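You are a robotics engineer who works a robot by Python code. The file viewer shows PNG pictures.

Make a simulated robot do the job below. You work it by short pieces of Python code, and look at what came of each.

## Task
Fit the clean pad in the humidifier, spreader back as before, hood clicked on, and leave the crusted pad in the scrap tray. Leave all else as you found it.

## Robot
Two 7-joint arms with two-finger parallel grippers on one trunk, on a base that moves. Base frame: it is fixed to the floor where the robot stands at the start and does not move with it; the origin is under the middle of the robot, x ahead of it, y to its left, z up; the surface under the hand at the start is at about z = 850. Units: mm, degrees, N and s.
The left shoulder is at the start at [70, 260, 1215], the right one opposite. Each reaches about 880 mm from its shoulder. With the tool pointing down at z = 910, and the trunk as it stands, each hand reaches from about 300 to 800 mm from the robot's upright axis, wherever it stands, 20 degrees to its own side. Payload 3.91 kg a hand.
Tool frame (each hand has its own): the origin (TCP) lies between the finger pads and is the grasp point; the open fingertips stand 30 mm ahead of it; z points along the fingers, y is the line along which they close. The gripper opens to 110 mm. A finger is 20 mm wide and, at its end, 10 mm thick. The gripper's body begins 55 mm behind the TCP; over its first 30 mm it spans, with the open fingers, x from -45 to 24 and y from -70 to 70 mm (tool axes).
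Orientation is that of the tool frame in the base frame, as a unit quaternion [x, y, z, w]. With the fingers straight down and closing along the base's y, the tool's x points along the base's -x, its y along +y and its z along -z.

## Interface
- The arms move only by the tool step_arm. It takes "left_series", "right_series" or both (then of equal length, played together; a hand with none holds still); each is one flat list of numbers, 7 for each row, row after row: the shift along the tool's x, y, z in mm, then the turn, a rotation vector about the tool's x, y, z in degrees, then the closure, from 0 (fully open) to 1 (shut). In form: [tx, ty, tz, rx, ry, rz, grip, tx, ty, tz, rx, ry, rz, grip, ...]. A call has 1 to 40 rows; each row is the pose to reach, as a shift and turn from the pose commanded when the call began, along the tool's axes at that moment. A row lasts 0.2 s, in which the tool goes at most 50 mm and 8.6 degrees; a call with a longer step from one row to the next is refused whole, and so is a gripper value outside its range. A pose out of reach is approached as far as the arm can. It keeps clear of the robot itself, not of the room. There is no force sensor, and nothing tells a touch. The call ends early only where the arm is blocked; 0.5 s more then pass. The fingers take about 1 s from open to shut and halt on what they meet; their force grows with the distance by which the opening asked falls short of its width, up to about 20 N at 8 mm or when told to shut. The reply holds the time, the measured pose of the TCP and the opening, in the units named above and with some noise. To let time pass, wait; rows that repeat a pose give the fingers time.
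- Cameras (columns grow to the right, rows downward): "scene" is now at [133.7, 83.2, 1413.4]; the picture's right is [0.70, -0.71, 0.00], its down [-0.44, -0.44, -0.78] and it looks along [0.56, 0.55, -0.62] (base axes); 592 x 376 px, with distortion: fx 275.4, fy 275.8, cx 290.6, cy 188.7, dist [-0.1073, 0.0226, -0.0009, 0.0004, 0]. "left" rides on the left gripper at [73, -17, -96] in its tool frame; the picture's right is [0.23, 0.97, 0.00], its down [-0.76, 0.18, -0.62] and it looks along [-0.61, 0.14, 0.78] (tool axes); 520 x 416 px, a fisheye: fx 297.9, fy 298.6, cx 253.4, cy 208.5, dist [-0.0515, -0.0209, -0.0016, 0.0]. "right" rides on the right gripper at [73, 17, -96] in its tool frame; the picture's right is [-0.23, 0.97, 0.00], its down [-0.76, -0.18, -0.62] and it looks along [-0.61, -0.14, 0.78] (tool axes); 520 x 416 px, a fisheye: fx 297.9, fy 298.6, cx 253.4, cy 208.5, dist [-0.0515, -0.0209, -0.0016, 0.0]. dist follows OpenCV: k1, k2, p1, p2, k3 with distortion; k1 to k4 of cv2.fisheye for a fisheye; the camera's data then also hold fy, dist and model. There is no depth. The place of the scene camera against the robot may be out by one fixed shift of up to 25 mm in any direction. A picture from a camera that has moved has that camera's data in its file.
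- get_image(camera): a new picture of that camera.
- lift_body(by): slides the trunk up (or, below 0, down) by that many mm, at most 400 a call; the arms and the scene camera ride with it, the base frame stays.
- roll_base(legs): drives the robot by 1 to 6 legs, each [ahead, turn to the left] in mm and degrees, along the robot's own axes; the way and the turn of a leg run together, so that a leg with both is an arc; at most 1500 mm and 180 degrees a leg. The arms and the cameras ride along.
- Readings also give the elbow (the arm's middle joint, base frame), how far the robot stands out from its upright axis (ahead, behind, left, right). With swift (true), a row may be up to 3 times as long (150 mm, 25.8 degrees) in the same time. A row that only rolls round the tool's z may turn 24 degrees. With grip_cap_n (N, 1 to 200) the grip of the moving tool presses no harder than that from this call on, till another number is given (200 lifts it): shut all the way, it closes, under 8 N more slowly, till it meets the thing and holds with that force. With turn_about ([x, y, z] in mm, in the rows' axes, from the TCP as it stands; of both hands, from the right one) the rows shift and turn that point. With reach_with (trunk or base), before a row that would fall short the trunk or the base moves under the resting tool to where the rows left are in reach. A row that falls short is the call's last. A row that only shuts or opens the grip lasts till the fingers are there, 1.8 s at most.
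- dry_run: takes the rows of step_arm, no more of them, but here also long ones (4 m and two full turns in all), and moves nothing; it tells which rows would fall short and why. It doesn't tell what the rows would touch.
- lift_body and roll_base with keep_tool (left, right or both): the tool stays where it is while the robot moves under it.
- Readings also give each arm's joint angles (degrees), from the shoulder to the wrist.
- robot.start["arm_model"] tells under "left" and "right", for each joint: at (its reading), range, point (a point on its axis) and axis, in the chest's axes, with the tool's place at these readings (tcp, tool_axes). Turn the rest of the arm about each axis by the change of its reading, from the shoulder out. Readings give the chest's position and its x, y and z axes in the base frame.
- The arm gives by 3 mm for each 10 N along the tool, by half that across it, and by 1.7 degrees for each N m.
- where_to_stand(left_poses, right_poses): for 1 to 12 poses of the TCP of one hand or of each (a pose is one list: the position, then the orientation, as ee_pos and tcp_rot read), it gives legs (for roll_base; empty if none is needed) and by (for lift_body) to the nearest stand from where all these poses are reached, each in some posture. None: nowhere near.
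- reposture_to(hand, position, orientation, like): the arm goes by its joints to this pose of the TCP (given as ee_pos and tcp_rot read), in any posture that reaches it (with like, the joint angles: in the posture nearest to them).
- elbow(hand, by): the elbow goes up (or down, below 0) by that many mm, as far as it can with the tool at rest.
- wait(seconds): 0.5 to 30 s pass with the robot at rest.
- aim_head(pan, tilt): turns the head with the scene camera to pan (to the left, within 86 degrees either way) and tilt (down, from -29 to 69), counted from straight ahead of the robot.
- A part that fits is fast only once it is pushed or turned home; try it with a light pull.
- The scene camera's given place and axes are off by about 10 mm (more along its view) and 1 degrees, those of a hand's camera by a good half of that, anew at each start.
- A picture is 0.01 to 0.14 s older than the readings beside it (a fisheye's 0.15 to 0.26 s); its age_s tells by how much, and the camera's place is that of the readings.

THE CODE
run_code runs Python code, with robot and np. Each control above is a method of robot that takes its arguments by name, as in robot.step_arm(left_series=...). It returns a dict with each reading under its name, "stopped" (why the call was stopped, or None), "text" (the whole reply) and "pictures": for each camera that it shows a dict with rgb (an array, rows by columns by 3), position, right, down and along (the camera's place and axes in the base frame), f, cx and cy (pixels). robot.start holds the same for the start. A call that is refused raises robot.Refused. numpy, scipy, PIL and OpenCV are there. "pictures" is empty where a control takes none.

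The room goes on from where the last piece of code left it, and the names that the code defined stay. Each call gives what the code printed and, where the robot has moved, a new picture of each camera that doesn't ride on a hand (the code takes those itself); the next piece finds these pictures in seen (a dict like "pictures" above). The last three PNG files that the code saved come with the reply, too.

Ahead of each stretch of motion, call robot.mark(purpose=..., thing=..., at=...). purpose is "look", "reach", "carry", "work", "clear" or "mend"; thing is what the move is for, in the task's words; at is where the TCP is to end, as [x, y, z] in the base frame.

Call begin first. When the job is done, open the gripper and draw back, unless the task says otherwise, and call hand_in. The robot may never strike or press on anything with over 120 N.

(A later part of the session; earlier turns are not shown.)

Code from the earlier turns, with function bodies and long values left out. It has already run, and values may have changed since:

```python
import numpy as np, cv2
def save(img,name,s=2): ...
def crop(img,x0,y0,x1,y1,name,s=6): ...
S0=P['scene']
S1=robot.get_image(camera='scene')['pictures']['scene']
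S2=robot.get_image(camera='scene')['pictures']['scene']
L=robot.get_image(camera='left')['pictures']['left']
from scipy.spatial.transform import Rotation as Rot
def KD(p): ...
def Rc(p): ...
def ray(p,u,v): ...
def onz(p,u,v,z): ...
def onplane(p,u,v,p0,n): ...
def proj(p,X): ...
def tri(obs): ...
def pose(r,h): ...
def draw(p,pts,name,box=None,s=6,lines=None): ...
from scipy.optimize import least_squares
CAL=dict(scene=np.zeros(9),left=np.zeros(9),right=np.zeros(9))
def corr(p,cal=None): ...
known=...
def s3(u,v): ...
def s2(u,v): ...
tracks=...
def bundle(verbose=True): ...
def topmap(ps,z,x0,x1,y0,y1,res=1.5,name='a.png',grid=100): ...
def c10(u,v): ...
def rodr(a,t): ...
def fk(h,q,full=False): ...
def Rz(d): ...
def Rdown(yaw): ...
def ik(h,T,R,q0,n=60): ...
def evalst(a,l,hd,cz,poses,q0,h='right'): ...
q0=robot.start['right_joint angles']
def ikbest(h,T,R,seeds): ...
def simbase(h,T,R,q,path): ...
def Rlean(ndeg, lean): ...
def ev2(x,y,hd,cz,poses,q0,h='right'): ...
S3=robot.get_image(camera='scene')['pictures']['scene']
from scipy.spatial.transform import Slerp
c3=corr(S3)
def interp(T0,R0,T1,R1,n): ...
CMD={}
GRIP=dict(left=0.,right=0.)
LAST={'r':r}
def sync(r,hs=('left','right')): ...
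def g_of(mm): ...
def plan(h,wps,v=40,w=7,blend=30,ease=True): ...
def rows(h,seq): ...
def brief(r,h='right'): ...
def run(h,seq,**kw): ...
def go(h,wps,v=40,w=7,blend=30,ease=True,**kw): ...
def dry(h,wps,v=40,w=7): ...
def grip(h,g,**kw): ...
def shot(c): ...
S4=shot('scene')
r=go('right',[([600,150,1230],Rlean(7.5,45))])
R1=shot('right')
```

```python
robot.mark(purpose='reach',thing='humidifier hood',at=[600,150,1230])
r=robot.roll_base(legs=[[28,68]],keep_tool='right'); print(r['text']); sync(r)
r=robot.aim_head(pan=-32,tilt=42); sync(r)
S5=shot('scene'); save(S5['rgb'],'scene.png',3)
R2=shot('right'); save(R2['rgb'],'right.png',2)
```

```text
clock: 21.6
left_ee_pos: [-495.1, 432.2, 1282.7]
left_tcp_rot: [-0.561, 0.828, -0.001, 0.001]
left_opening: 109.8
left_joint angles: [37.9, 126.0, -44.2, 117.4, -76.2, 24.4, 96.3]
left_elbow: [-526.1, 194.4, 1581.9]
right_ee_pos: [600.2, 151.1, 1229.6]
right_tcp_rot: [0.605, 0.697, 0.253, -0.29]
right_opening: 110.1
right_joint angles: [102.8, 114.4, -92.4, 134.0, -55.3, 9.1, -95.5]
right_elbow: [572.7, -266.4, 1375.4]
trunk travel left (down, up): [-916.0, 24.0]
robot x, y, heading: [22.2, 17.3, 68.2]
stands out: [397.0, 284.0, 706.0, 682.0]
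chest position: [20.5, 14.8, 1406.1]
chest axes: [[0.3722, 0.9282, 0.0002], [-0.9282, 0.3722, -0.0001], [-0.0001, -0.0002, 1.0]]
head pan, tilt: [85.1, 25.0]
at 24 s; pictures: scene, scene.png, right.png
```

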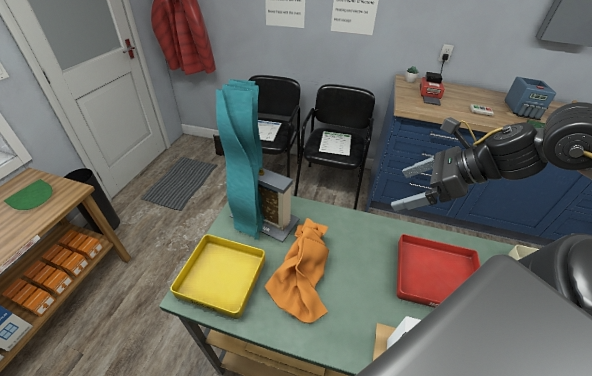

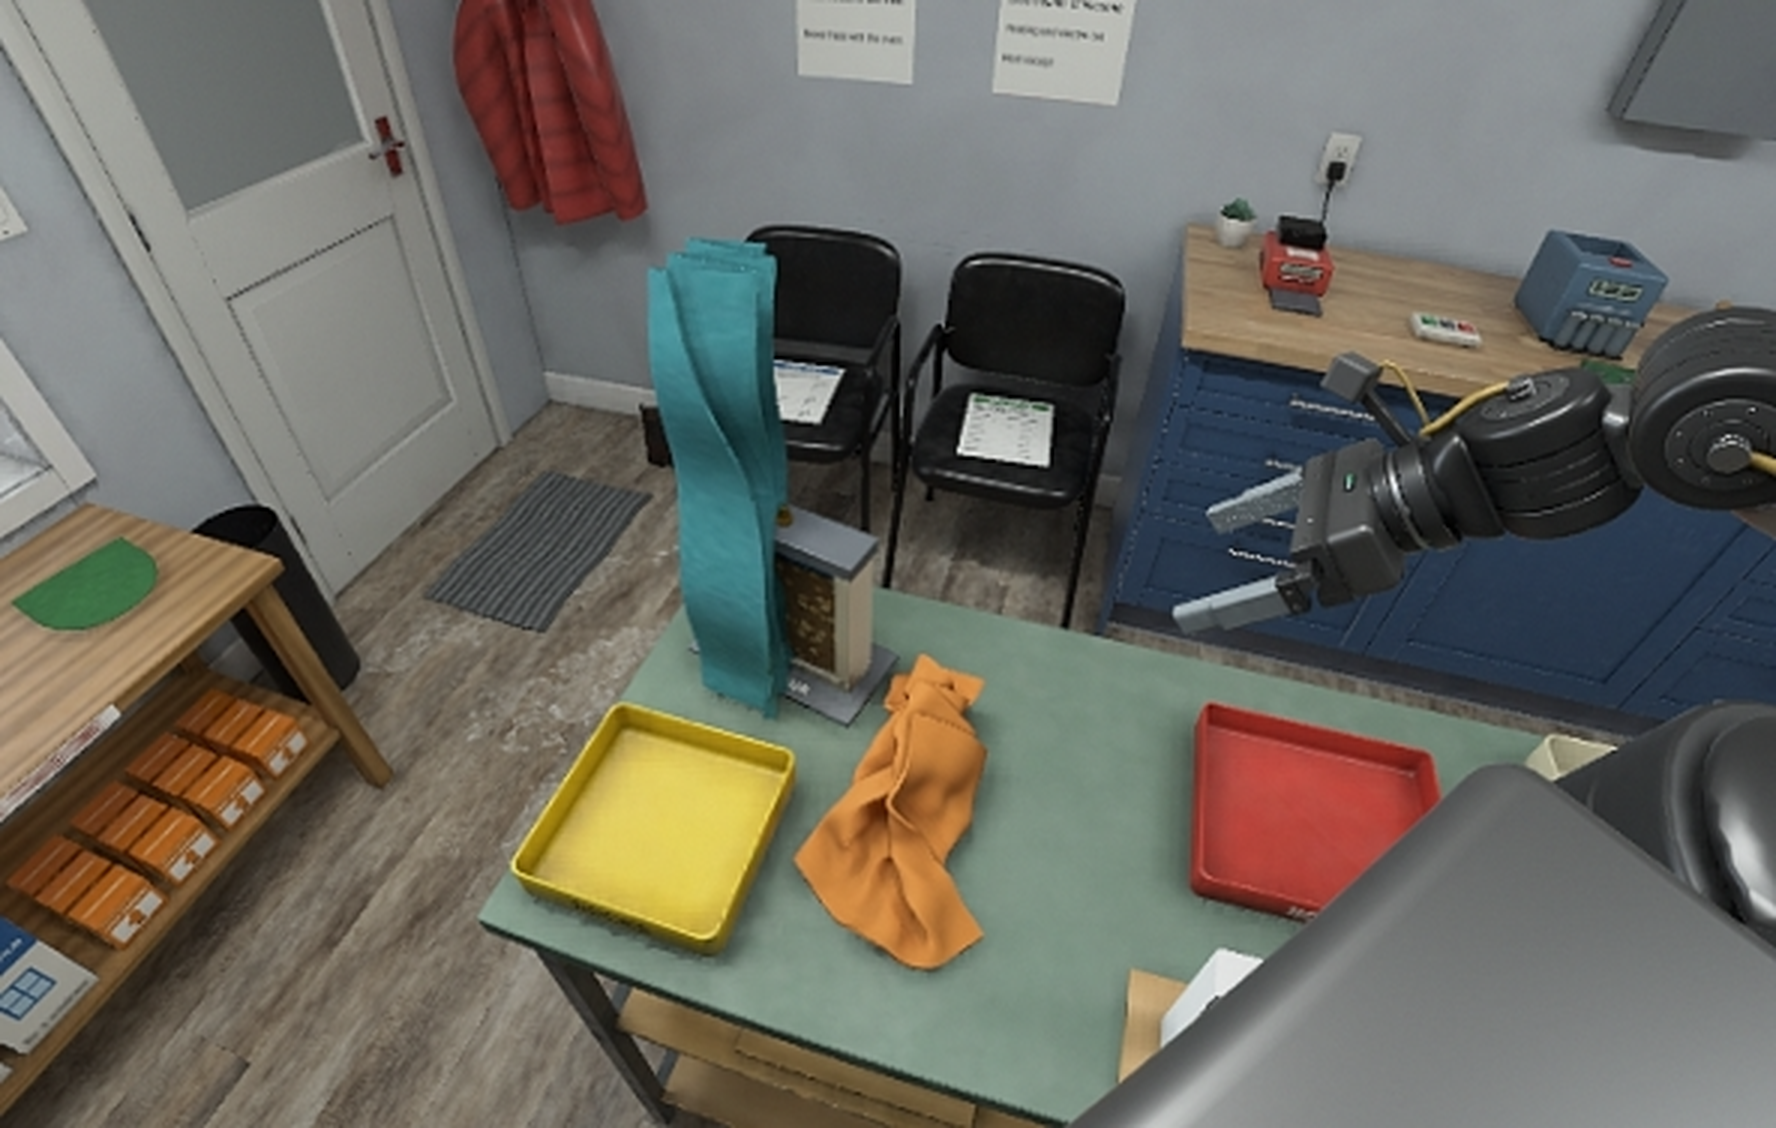

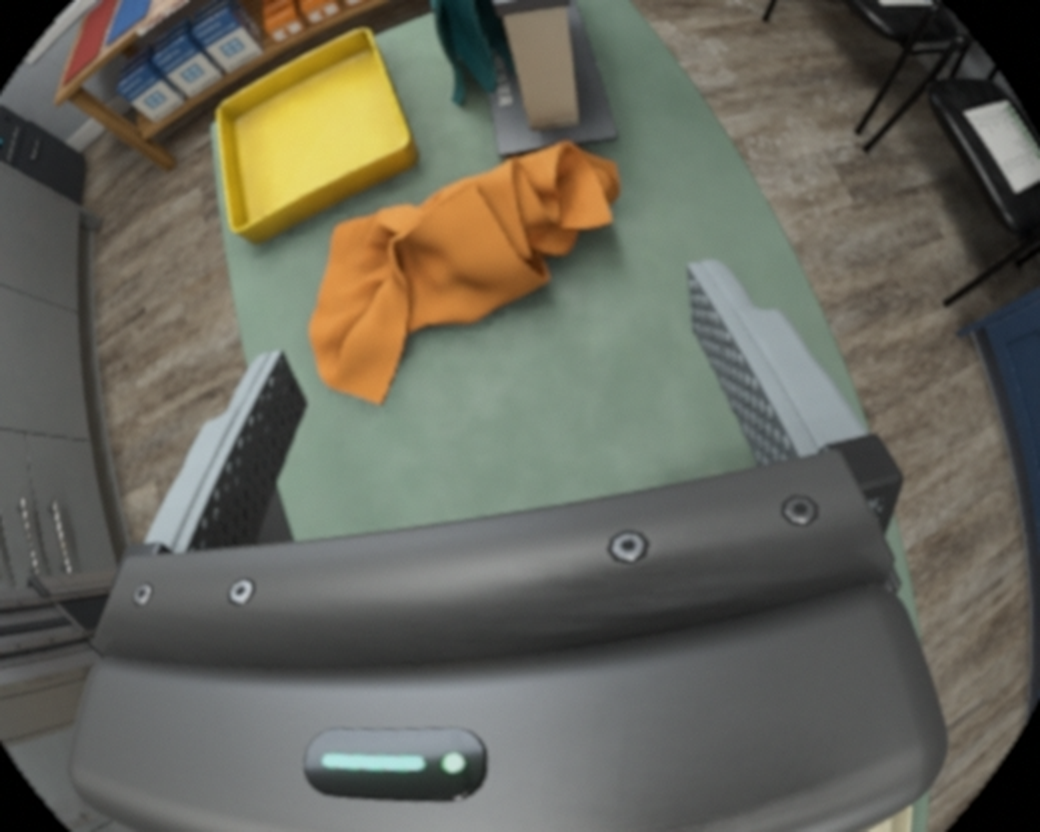

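```python
robot.mark(purpose='reach',thing='humidifier hood',at=[624,415,1135])
r=go('right',[([624,415,1135],Rlean(7.5,50))])
R3=shot('right'); save(R3['rgb'],'right.png',3)
S6=shot('scene'); crop(S6['rgb'],190,70,400,260,'a.png',6)
```

```text
right pos [ 622.9  412.9 1138.1] off cmd [-1.1 -2.1  3.1] rot off [ 0.3 -0.1  0.2] open 110.1 q [  88.   71. -110.  103.  -19.   -5.  -93.] elbow [667.8, -7.0, 1393.7] chest z 1409.5 stopped None
at 26 s; pictures: scene, right.png, a.png
```

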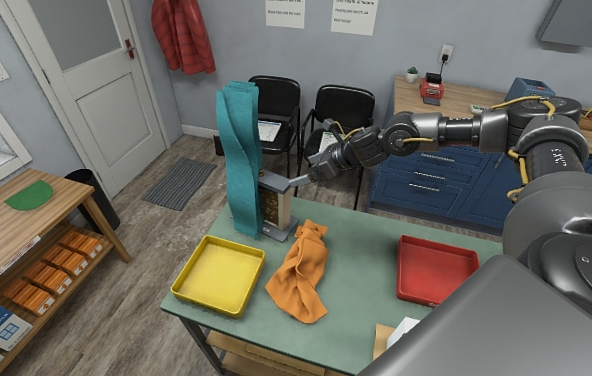

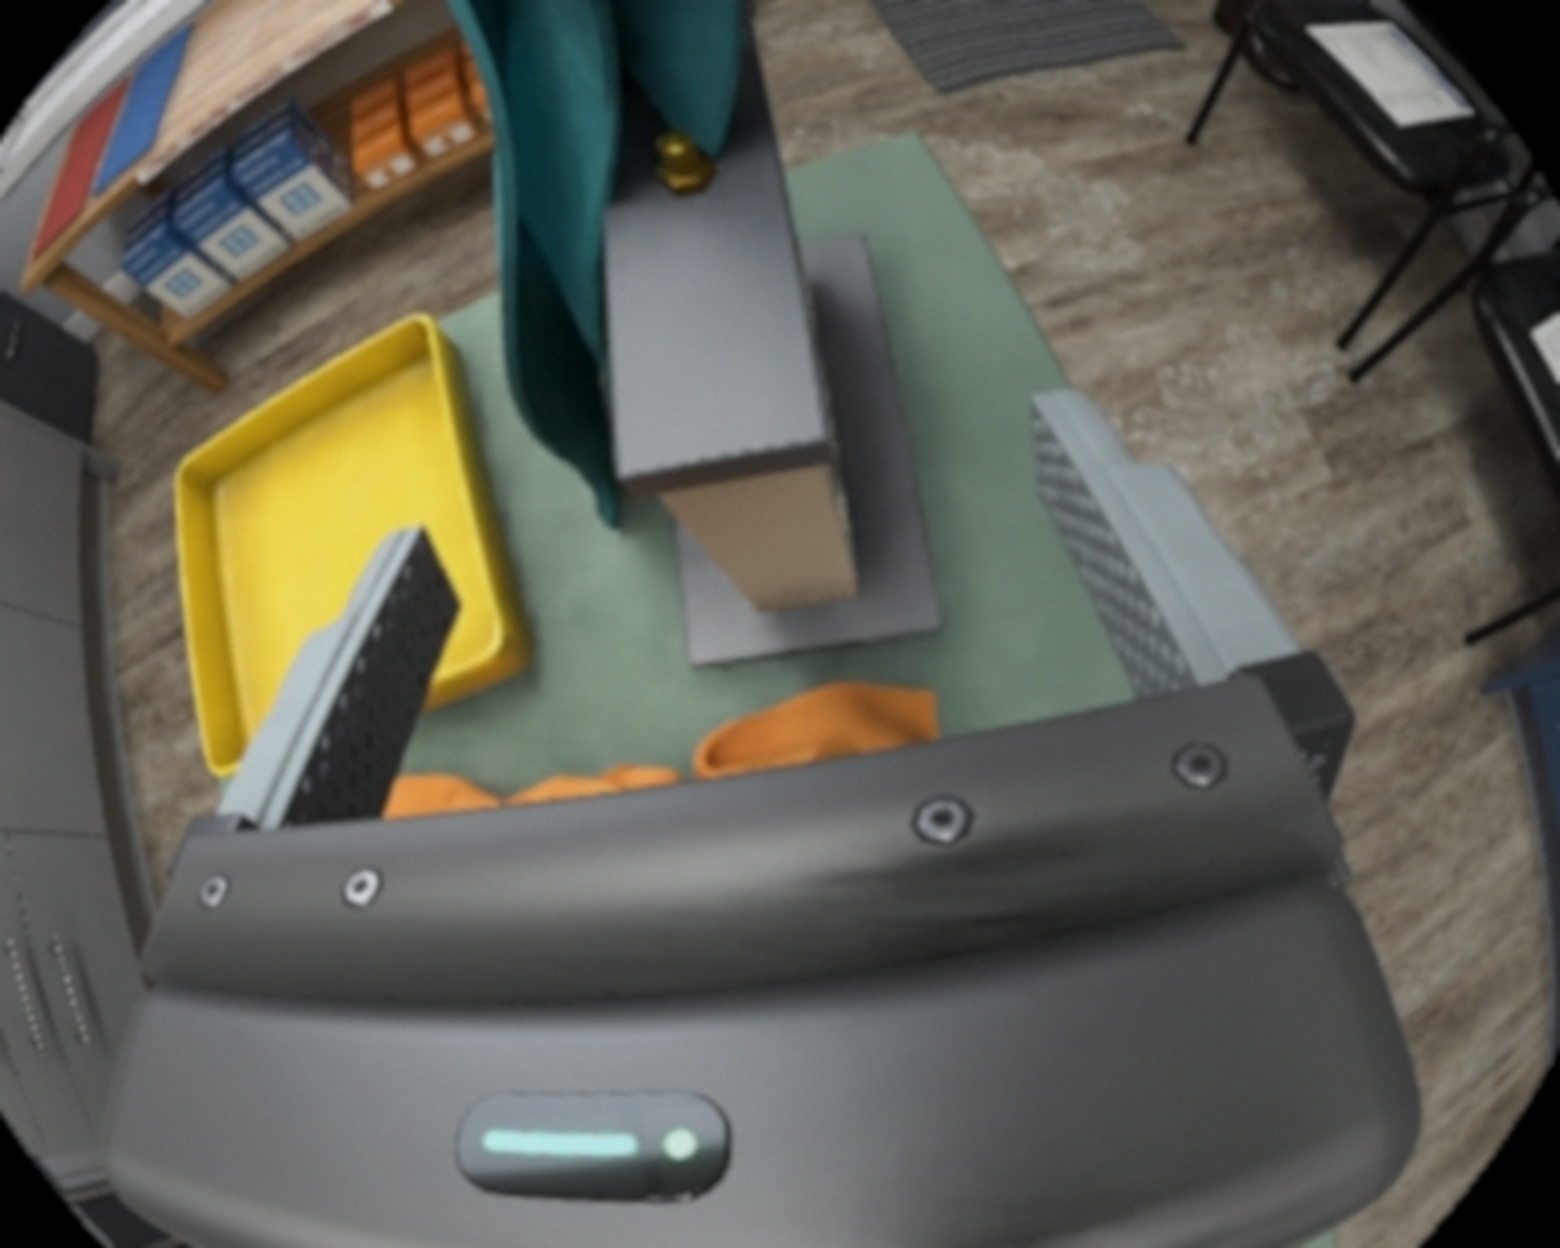

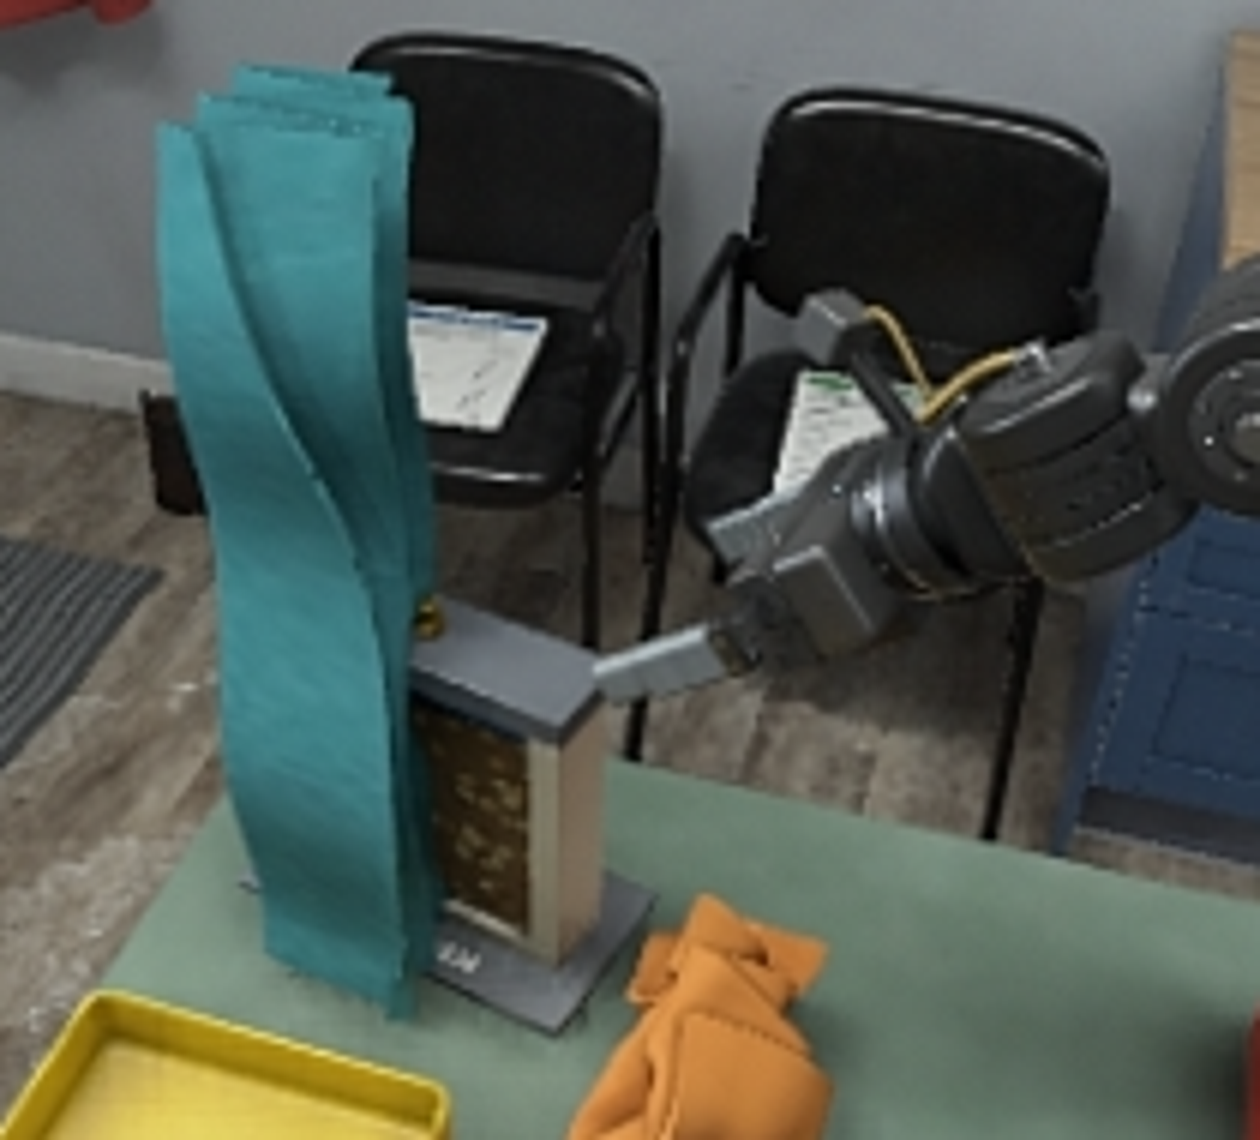

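```python
crop(R3['rgb'],180,20,330,235,'a.png',6)
crop(S5['rgb'],220,155,310,250,'b.png',12)
crop(R2['rgb'],210,0,320,90,'c.png',10)
```

```text
at 26 s; pictures: a.png, b.png, c.png
```

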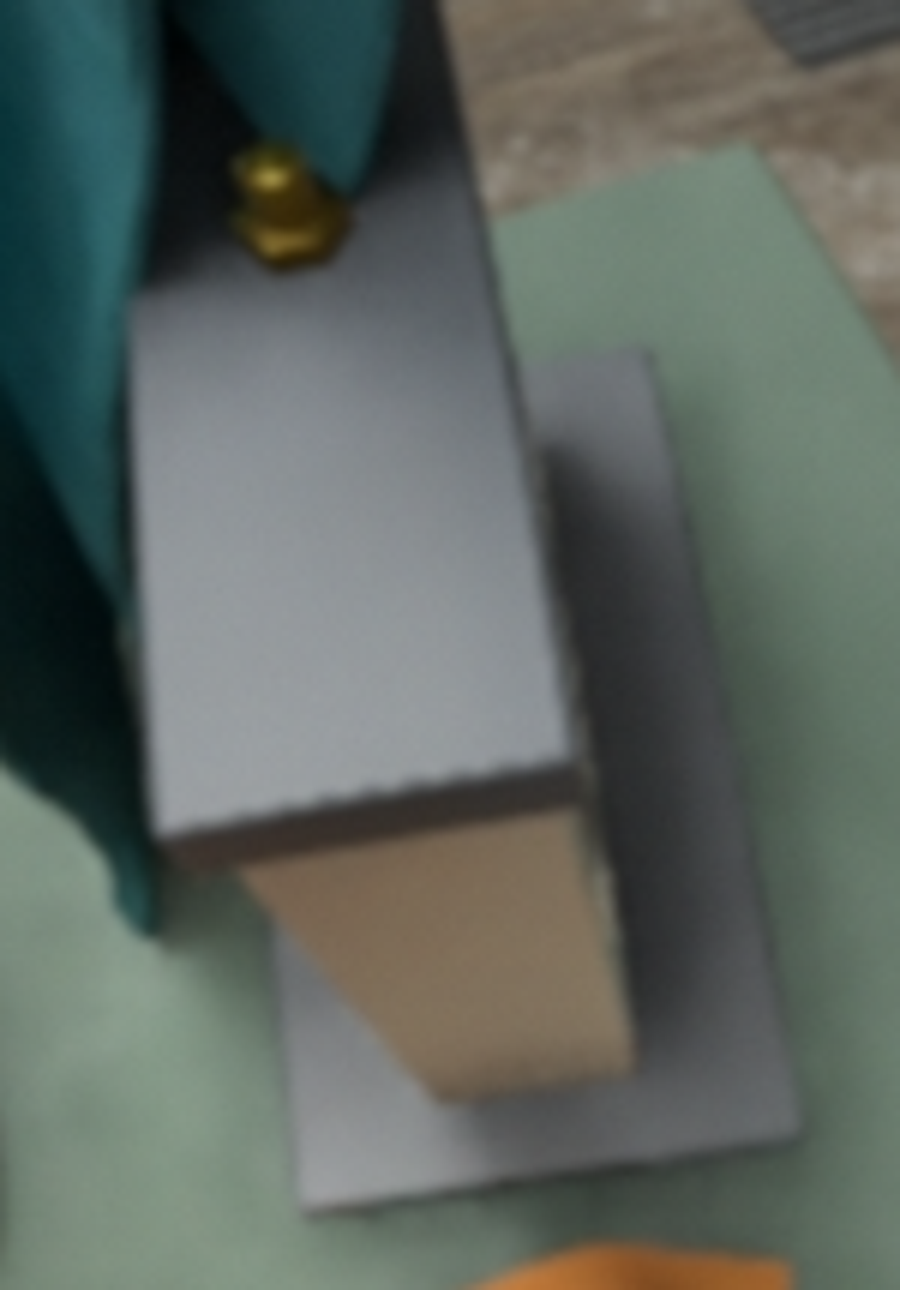

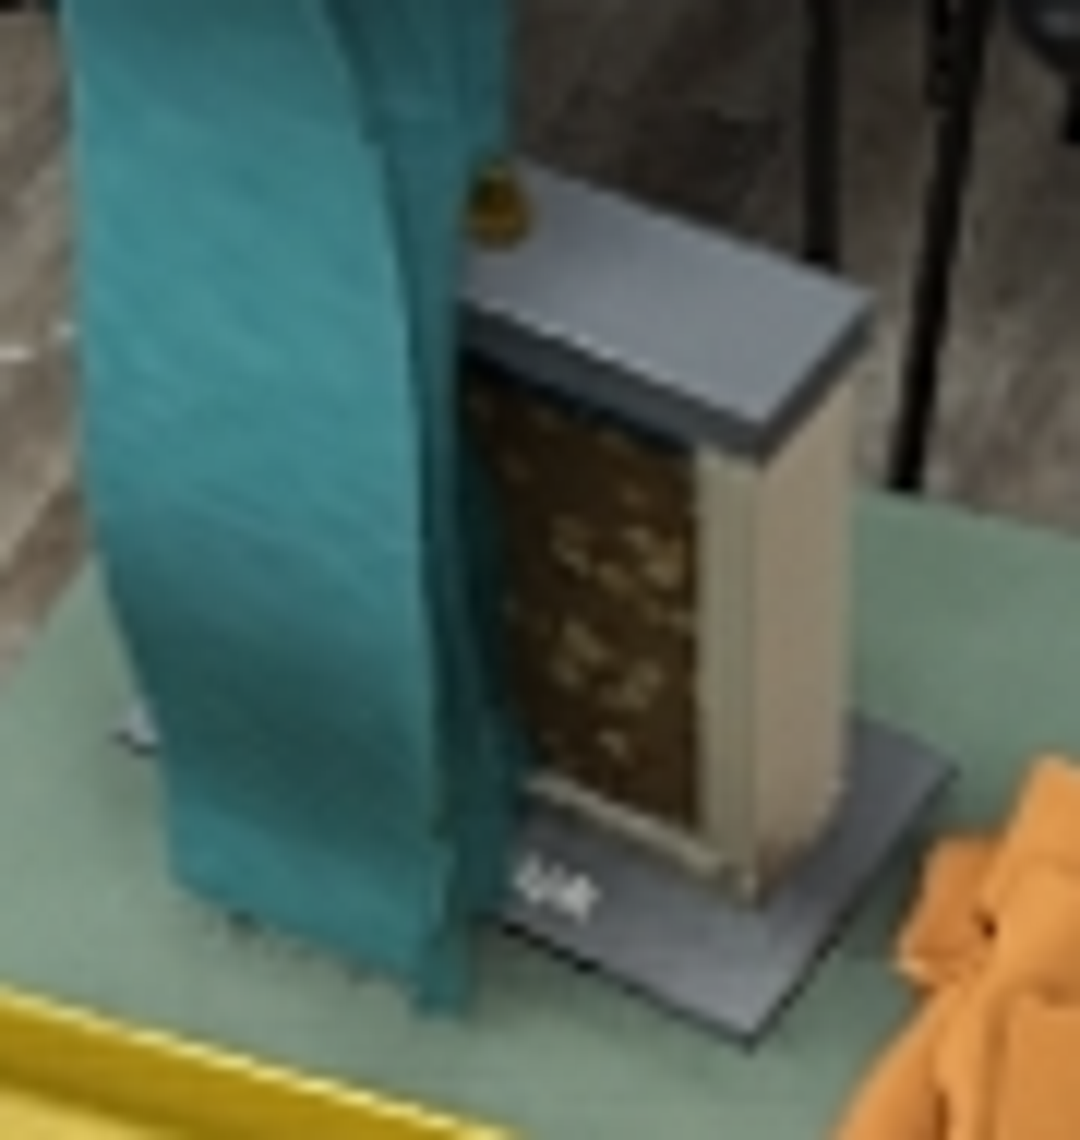

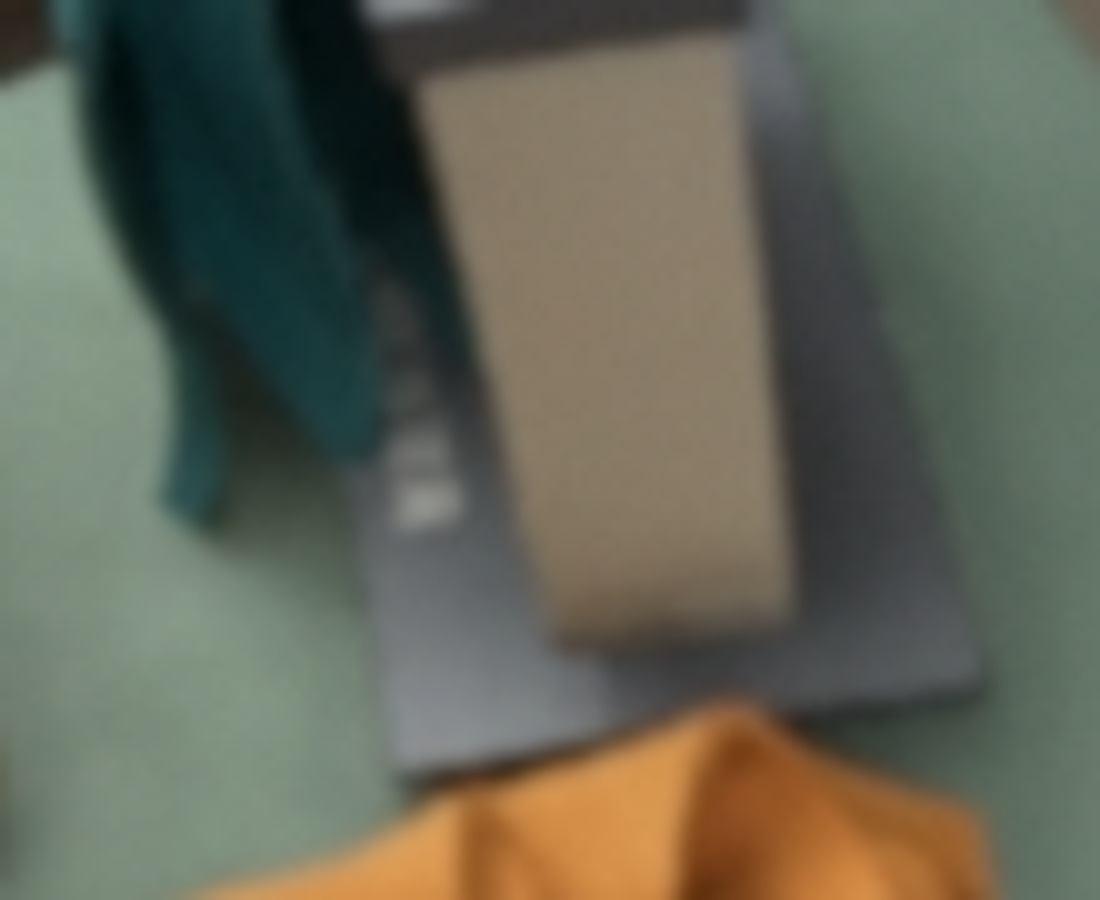

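```python
def cp(x0,y0,s): return lambda u,v:(x0+(u+.5)/s-.5,y0+(v+.5)/s-.5)
a3=cp(180,20,6); b5=cp(220,155,12); c2_=cp(210,0,10); d0=cp(225,160,12); e4=cp(400,180,6); f0=cp(215,15,6)
tracks.update({
 'hood_fr':[(R3,a3(156,835)),(S5,b5(765,425)),(S2,c10(752,475)),(S4,e4(528,922)),(S0,f0(535,800))],
 'hood_br':[(R3,a3(574,757)),(S5,b5(876,293)),(S2,c10(870,388)),(S4,e4(630,886)),(S0,f0(608,752))],
 'pl_fr':[(R3,a3(302,1208)),(S5,b5(748,1036)),(R2,c2_(397,772)),(S2,c10(722,1125)),(S0,d0(882,648))],
 'pl_br':[(R3,a3(800,1130)),(S5,b5(955,765)),(R2,c2_(985,678)),(S0,d0(1148,405))],
 'body_fr':[(R3,a3(440,1103)),(S5,b5(756,908)),(R2,c2_(558,655)),(S2,c10(740,1015)),(S0,d0(910,522))],
 'body_br':[(R3,a3(637,1074)),(S5,b5(842,815)),(R2,c2_(797,620)),(S2,c10(830,945))],
 'pl_fl':[(S5,b5(115,735)),(S2,c10(172,843)),(S0,d0(235,293)),(L,cp(100,220,8)(1015,425))],
 'knob':[(R3,a3(268,172)),(S5,b5(495,178)),(S2,c10(533,268)),(S4,e4(424,703))],
})
tracks['y1']+= [(S5,s3(515,866)),(R3,s3(178,468))][:1]
tracks['y2']+= [(S5,s3(620,705)),(R3,s3(425,317)),(R2,s2(366,31))]
tracks['y1']+= [(R3,s3(181,468)),(R2,s2(219,108))]
tracks['tc']+= [(S5,s3(480,918))]
t5,R5=pose(S5['r'],'right')
known_backup=list(known)
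t3,R3_=pose(R3['r'],'right')
known+= [(R3,t3+R3_@[9,55,30],s3(1033,399)),(R3,t3+R3_@[9,-55,30],s3(422,527))]
XX=bundle()
```

```text
scene [7.73, 14.36, -20.53, -0.07, 0.36, -0.78, -2.39, 0.71, -7.81]
left [0.82, 1.05, 4.71, 0.16, 0.33, -0.02, 0.0, 0.0, -0.0]
right [1.69, 3.48, -6.46, 0.56, 1.67, -0.33, -0.0, -0.0, -0.0]
known [[1.8, 0.7], [1.8, 1.2], [-0.2, 0.4], [0.4, 1.6], [-1.6, -1.2], [1.7, -1.5], [-0.5, -0.2], [-0.5, 0.7], [0.3, 0.3], [-0.6, -1.0]]
pad_bl [ 457.5   41.6 1010.2] [0.7, 1.4, 1.7, 0.9]
pad_br [ 513.7 -116.4 1005.7] [0.2, 0.1, 0.1]
pad_fr [ 481.8 -127.6 1006.2] [0.8, 0.5, 0.5]
rack_bl [482.9  80.9 860.7] [0.6, 0.2, 0.4, 0.1]
red_fl [575.6  64.5 900.6] [1.6, 2.6, 3.0, 2.7]
y1 [213.3 583.8 880.3] [1.6, 1.5, 0.7, 1.3, 0.4, 1.0]
y2 [405.5 644.8 888.2] [0.2, 0.5, 0.6, 0.6, 0.8, 1.5]
y3 [283.5 390.  883.8] [0.4, 0.3, 0.2]
tc [169.3 597.2 832.2] [0.6, 0.6, 0.5]
hood_fr [ 580.   467.5 1054.6] [0.6, 0.8, 0.2, 0.9, 0.3]
hood_br [ 634.2  473.7 1055.8] [0.3, 0.7, 0.1, 0.1, 0.5]
pl_fr [554.1 452.4 852.4] [0.3, 0.2, 0.5, 0.2, 0.1]
pl_br [671.8 466.4 852.6] [0.2, 0.6, 0.5, 0.4]
body_fr [587.9 475.3 857.8] [0.1, 0.1, 0.4, 0.5, 0.1]
body_br [634.6 480.8 854.9] [0.5, 0.8, 0.9, 0.1]
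pl_fl [522.5 666.9 859.3] [0.2, 0.2, 0.1, 0.0]
knob [ 595.9  564.9 1073. ] [0.1, 0.4, 0.3, 0.5]
at 26 s; pictures: none, as the robot has not moved
```

```python
HO=np.array([595.9,565,0]); HA=7.0
def H(n,t,z): return HO+Rz(HA)@np.array([n,t,0.])+[0,0,z]
def toH(X): return Rz(HA).T@(np.array(X)-HO)
cR3=corr(R3); c5=corr(S5); c4=corr(S4); c0=corr(S0); c2=corr(S2); c6=corr(S6); cR2=corr(R2)
for k in ['hood_fr','hood_br','body_fr','body_br','pl_fr','pl_br','pl_fl','knob']: print(k,toH(XX[k]))
print('rear fold on hood',toH(onz(cR3,*a3(350,195),1055)),toH(onz(cR3,*a3(170,20),1055)))
print('front edge pts',[toH(onz(cR3,*a3(*uv),1055)) for uv in [(133,320),(140,600),(156,830)]],'back edge',[toH(onz(cR3,*a3(*uv),1055)) for uv in [(440,10),(490,250),(540,570)]])
g6=cp(190,70,6)
print('top corner 1',toH(tri([(c4,*e4(652,200)),(c0,*f0(430,92)),(c6,*g6(412,103))])[0]))
print('top corner 2',toH(tri([(c4,*e4(636,160)),(c0,*f0(415,78)),(c6,*g6(392,78))])[0]))
# cloth edges: for a pixel in the hand picture, list depth candidates and mark them in the scene picture
def epi(pa,uv,zs): return [onz(pa,*uv,z) for z in zs]
im=[]
for uv in [s3(612,150),s3(612,60),s3(738,40),s3(505,200),s3(480,60)]:
    pts=epi(cR3,uv,range(1000,1140,20)); print(uv,[toH(p).round(0).tolist() for p in pts[::2]],); im+=pts
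draw(c5,im,'a.png',(215,110,310,215),10)
def box(n0,n1,t0,t1,z0,z1,F=H):
    c=[[n0,t0],[n1,t0],[n1,t1],[n0,t1]]; ls=[]
    for i in range(4):
        a,b=c[i],c[(i+1)%4]; ls+=[(F(*a,z0),F(*b,z0)),(F(*a,z1),F(*b,z1)),(F(*a,z0),F(*a,z1))]
    return ls
ls=box(-27.3,27.3,-95,95,1040,1055)+box(-22,22,-88,88,856,1040)
draw(cR3,None,'b.png',(180,0,330,235),5,ls); draw(c2,None,'c.png',(215,130,325,250),9,ls)
```

```text
hood_fr [ -27.6  -94.8 1054.6]
hood_br [  26.9  -95.2 1055.8]
body_fr [-18.8 -88.  857.8]
body_br [ 28.1 -88.3 854.9]
pl_fr [ -55.3 -106.6  852.4]
pl_br [  63.3 -107.1  852.6]
pl_fl [-60.5 110.1 859.3]
knob [   0.    -0.1 1073. ]
rear fold on hood [   9.6    8.3 1055. ] [ -16.8   64.7 1055. ]
front edge pts [array([ -25.8,   -7.8, 1055. ]), array([ -27.3,  -58.9, 1055. ]), array([ -27.6,  -93.8, 1055. ])] back edge [array([  29.4,   50.5, 1055. ]), array([  28.8,   -9.2, 1055. ]), array([  26.9,  -66.9, 1055. ])]
top corner 1 [  59.9   33.  1305.6]
top corner 2 [  81.7   59.6 1306.3]
(203.66666666666666, 49.666666666666664) [[-36.0, 78.0, 1000.0], [-26.0, 38.0, 1040.0], [-17.0, -2.0, 1080.0], [-7.0, -43.0, 1120.0]]
(203.66666666666666, 19.666666666666668) [[-34.0, 142.0, 1000.0], [-25.0, 92.0, 1040.0], [-15.0, 41.0, 1080.0], [-6.0, -9.0, 1120.0]]
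(245.66666666666666, 13.0) [[23.0, 135.0, 1000.0], [24.0, 86.0, 1040.0], [25.0, 37.0, 1080.0], [25.0, -12.0, 1120.0]]
(168.0, 66.33333333333333) [[-83.0, 67.0, 1000.0], [-66.0, 28.0, 1040.0], [-49.0, -11.0, 1080.0], [-32.0, -49.0, 1120.0]]
(159.66666666666666, 19.666666666666668) [[-102.0, 177.0, 1000.0], [-82.0, 121.0, 1040.0], [-62.0, 66.0, 1080.0], [-42.0, 10.0, 1120.0]]
at 26 s; pictures: a.png, b.png, c.png
```

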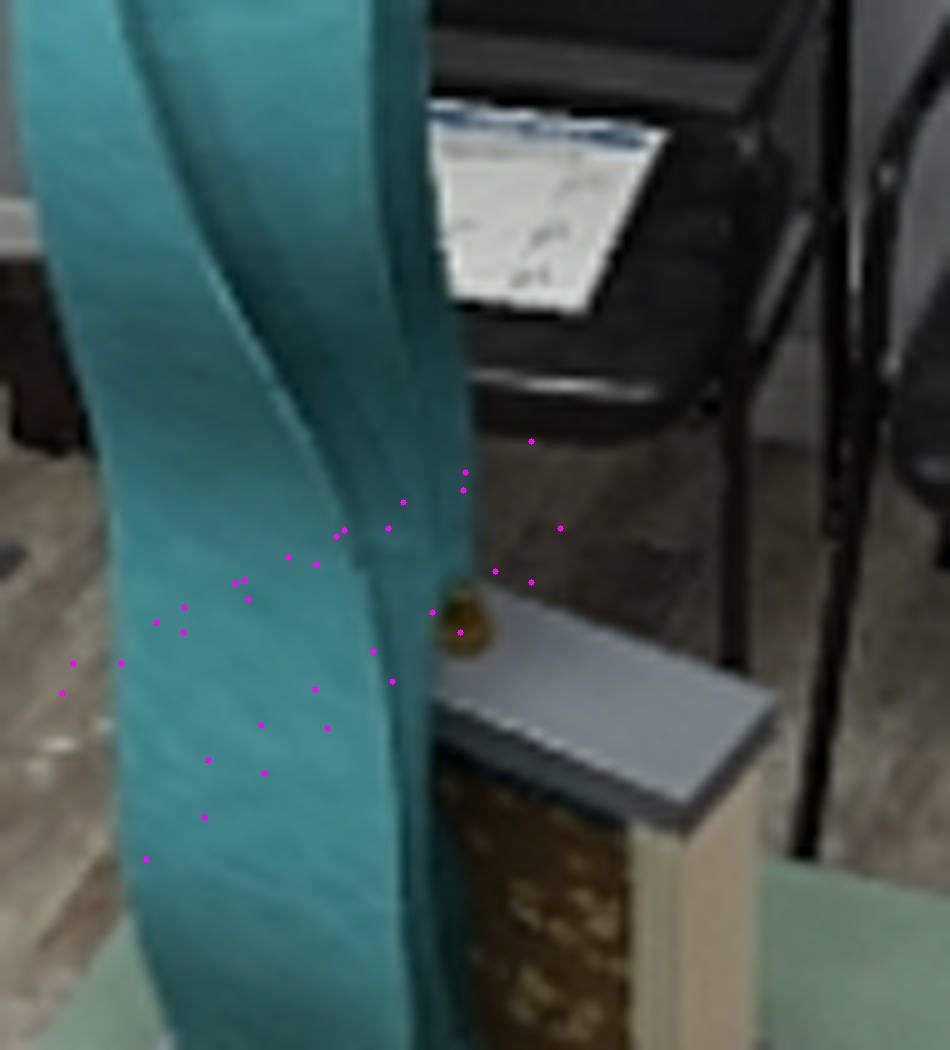

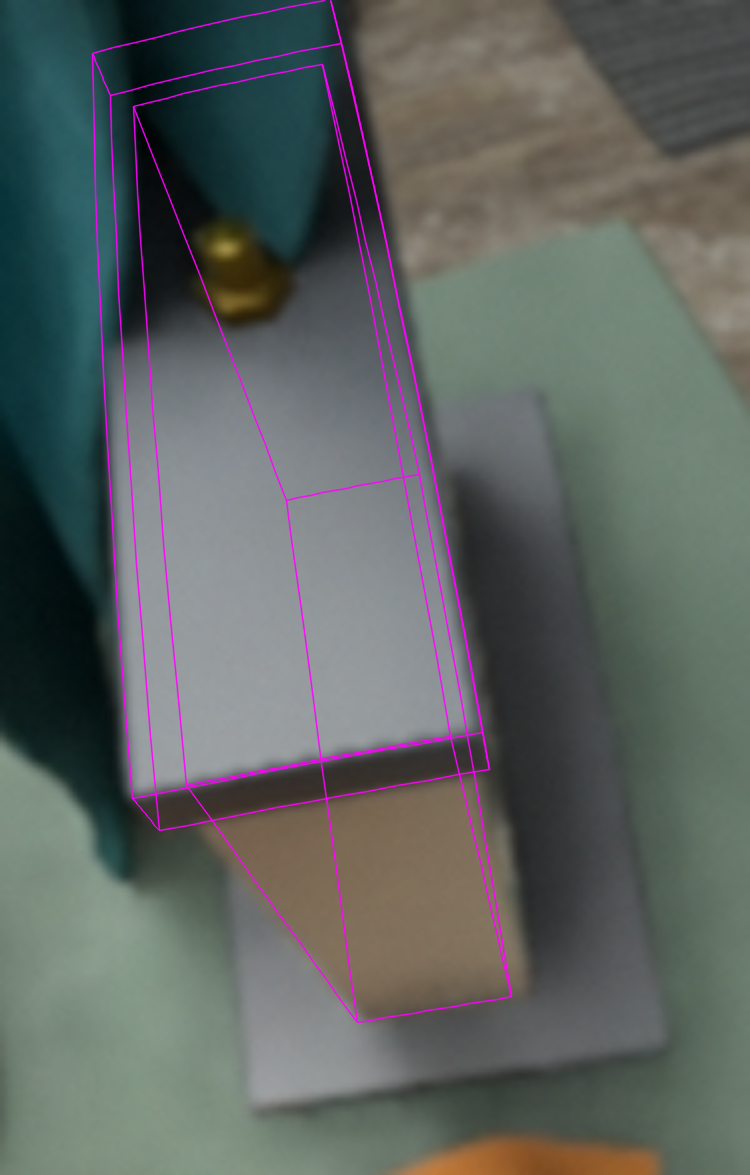

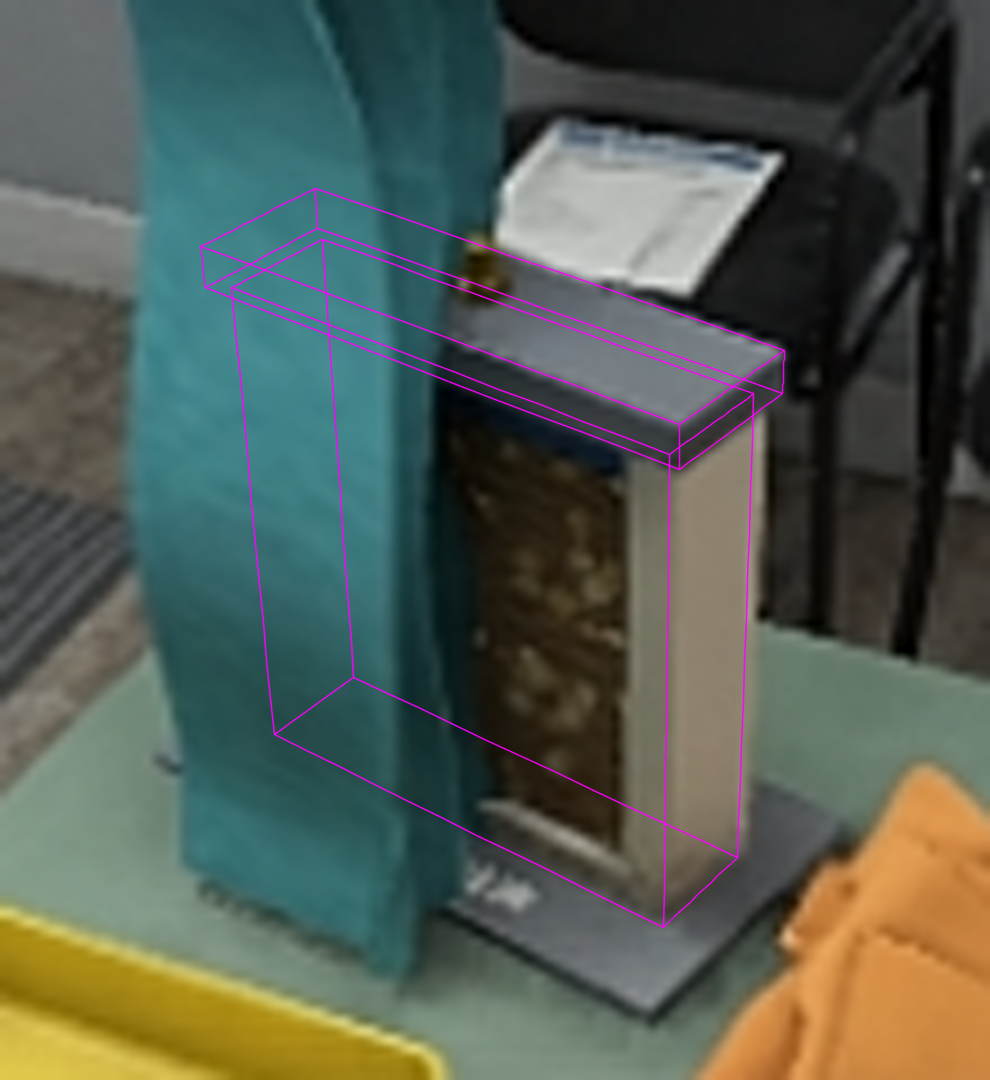

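```python
PAR=dict(hx=596.,hy=565.,ha=7.,hw=27.3,hl=95.,hz=1055.,bw=23.5,bl=88.,pz=855.,pw=60.,pl=108.,kz=1073.,
         px=486.,py=-43.,pa=19.4,dw=17.,dl=84.,dz=1005.)
def Hm(P_,n,t,z): return np.array([P_['hx'],P_['hy'],0])+Rz(P_['ha'])@np.array([n,t,0.])+[0,0,z]
def Pm(P_,n,t,z): return np.array([P_['px'],P_['py'],0])+Rz(P_['pa'])@np.array([n,t,0.])+[0,0,z]
MOD={'hood_fr':lambda P:Hm(P,-P['hw'],-P['hl'],P['hz']),'hood_br':lambda P:Hm(P,P['hw'],-P['hl'],P['hz']),
 'body_fr':lambda P:Hm(P,-P['bw'],-P['bl'],P['pz']),'body_br':lambda P:Hm(P,P['bw'],-P['bl'],P['pz']),
 'pl_fr':lambda P:Hm(P,-P['pw'],-P['pl'],P['pz']),'pl_br':lambda P:Hm(P,P['pw'],-P['pl'],P['pz']),'pl_fl':lambda P:Hm(P,-P['pw'],P['pl'],P['pz']),'pl_bl':lambda P:Hm(P,P['pw'],P['pl'],P['pz']),
 'knob':lambda P:Hm(P,0,0,P['kz']),
 'pad_bl':lambda P:Pm(P,P['dw'],P['dl'],P['dz']),'pad_br':lambda P:Pm(P,P['dw'],-P['dl'],P['dz']),'pad_fr':lambda P:Pm(P,-P['dw'],-P['dl'],P['dz']),'pad_fl':lambda P:Pm(P,-P['dw'],P['dl'],P['dz'])}
tracks['pl_bl']=[(R3,a3(650,347))]
tracks['pad_fl']=[(S1,s3(630,795)),(S0,s3(1326,947)),(S2,s3(1303,1027))]
tracks.pop('red_fl',None)
EXTRA=[]
def bundle(verbose=True):
    names=[n for n in tracks if n not in MOD]; pk=list(PAR); P0=dict(PAR)
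    X0=np.array([tri([(corr(p),*uv) for p,uv in tracks[n]])[0] for n in names])
    sig=dict(scene=np.array([7,7,12,.8,.8,.8,14,14,14]),left=np.array([3,3,5,.5,.5,.5,1e-2,1e-2,1e-2]),right=np.array([3,3,5,.5,.5,.5,1e-2,1e-2,1e-2]))
    def un(x): return dict(scene=x[:9],left=x[9:18],right=x[18:27]),dict(zip(pk,x[27:27+len(pk)])),x[27+len(pk):].reshape(-1,3)
    byp={}
    for n in tracks:
        for p,uv in tracks[n]: byp.setdefault(id(p),[p,[],[]]); byp[id(p)][1].append(n); byp[id(p)][2].append(uv)
    for i,(p,Xk,uv) in enumerate(known): byp.setdefault(id(p),[p,[],[]]); byp[id(p)][1].append(i); byp[id(p)][2].append(uv)
    def pts(x):
        cal,P_,X=un(x); D=dict(zip(names,X)); D.update({n:MOD[n](P_) for n in tracks if n in MOD}); D.update({i:k[1] for i,k in enumerate(known)}); return cal,P_,D
    def f(x):
        cal,P_,D=pts(x); res=[]
        for p,ns,uvs in byp.values():
            sg=np.array([1.2 if isinstance(n,int) else 0.7 for n in ns])[:,None]
            res+=list(((proj(corr(p,cal),[D[n] for n in ns])-np.array(uvs))/sg).ravel())
        for k in cal: res+=list(cal[k]/sig[k])
        res+=[(P_[k]-P0[k])/100 for k in pk]
        for e in EXTRA: res+=list(np.atleast_1d(e(cal,P_,D)))
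        return np.array(res)
    s=least_squares(f,np.r_[CAL['scene'],CAL['left'],CAL['right'],[PAR[k] for k in pk],X0.ravel()],loss='soft_l1',f_scale=2)
    cal,P_,D=pts(s.x); CAL.update(cal); PAR.update(P_)
    if verbose:
        for k in cal: print(k,np.round(cal[k],2).tolist())
        print({k:round(float(v),1) for k,v in PAR.items()})
        print('known',[np.round(proj(corr(p),Xk)[0]-uv,1).tolist() for p,Xk,uv in known])
        for n in tracks: print(n,D[n],[round(float(np.linalg.norm(proj(corr(p),D[n])[0]-uv)),1) for p,uv in tracks[n]])
    return D
EXTRA.append(lambda cal,P,D:[(D['y1'][2]-D['y2'][2])/1.5,(D['y1'][2]-D['y3'][2])/1.5,(D['rack_bl'][2]-P['pz'])/3,(D['tc'][2]+6-P['pz'])/4])
XX=bundle()
def H(n,t,z): return Hm(PAR,n,t,z)
def toH(X): return Rz(PAR['ha']).T@(np.array(X)-[PAR['hx'],PAR['hy'],0])
```

```text
scene [9.26, 10.28, -19.18, -0.52, 0.1, -0.71, -2.9, 0.51, -6.55]
left [-1.27, -0.13, 1.72, 0.45, 0.68, -0.62, 0.0, -0.0, -0.0]
right [4.52, 2.86, -5.99, 0.35, 0.61, -0.11, -0.0, -0.0, -0.0]
{'hx': 594.9, 'hy': 567.1, 'ha': 6.6, 'hw': 27.4, 'hl': 96.6, 'hz': 1053.9, 'bw': 23.3, 'bl': 90.5, 'pz': 855.1, 'pw': 59.6, 'pl': 110.3, 'kz': 1070.4, 'px': 468.7, 'py': -41.8, 'pa': 18.9, 'dw': 17.0, 'dl': 82.5, 'dz': 1009.9}
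known [[2.2, 1.3], [2.1, 1.6], [0.3, 1.0], [0.8, 2.5], [-0.6, -0.7], [2.8, -1.2], [0.1, 0.4], [0.1, 1.6], [0.4, -0.7], [-0.4, -0.3]]
pad_bl [ 458.1   41.7 1009.9] [0.9, 1.9, 1.2, 0.5]
pad_br [ 511.4 -114.5 1009.9] [0.5, 0.3, 0.6]
pad_fr [ 479.3 -125.4 1009.9] [0.4, 0.8, 0.2]
rack_bl [484.6  80.7 856.3] [1.8, 1.4, 0.3, 0.6]
y1 [209.1 581.8 886.9] [1.8, 2.0, 1.3, 1.5, 1.0, 0.9]
y2 [401.  644.5 888.9] [0.2, 0.6, 0.2, 0.3, 1.3, 1.4]
y3 [281.4 389.4 886.8] [0.6, 0.7, 0.4]
tc [165.2 594.2 839.2] [0.8, 0.6, 0.6]
hood_fr [ 578.8  468.  1053.9] [0.6, 0.7, 0.4, 1.0, 0.2]
hood_br [ 633.2  474.3 1053.9] [0.5, 0.5, 0.4, 0.1, 0.3]
pl_fr [548.4 450.7 855.1] [0.8, 0.1, 0.9, 0.3, 0.0]
pl_br [666.7 464.3 855.1] [0.4, 0.7, 0.9, 0.7]
body_fr [582.1 474.6 855.1] [0.5, 0.9, 0.2, 1.6, 1.1]
body_br [628.4 479.9 855.1] [0.4, 0.6, 0.9, 0.4]
pl_fl [523.1 669.9 855.1] [0.5, 0.7, 0.6, 0.7]
knob [ 594.9  567.1 1070.4] [0.5, 0.6, 0.6, 0.6]
pl_bl [641.4 683.6 855.1] [1.8]
pad_fl [ 425.9   30.8 1009.9] [0.6, 1.3, 0.1]
at 26 s; pictures: none, as the robot has not moved
```

```python
RH=Rlean(PAR['ha'],35)
robot.mark(purpose='reach',thing='humidifier hood',at=H(0,-13,1069).tolist())
r=go('right',[(H(0,-75,1128),RH,g_of(74)),(H(0,-42,1098),RH,g_of(74))],v=22)
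R4=shot('right'); save(R4['rgb'],'right.png',3)
S7=shot('scene'); crop(S7['rgb'],210,110,350,250,'a.png',8)
print(toH(pose(r,'right')[0]))
```

```text
right pos [ 598.3  524.1 1099.6] off cmd [-1.4 -1.3  1.6] rot off [-0.1  0.   0.3] open 74.3 q [  92.   46. -114.   80.  -33.    0.  -82.] elbow [627.0, 153.1, 1399.9] chest z 1403.9 stopped None
[  -1.6  -43.1 1099.6]
at 28 s; pictures: scene, right.png, a.png
```

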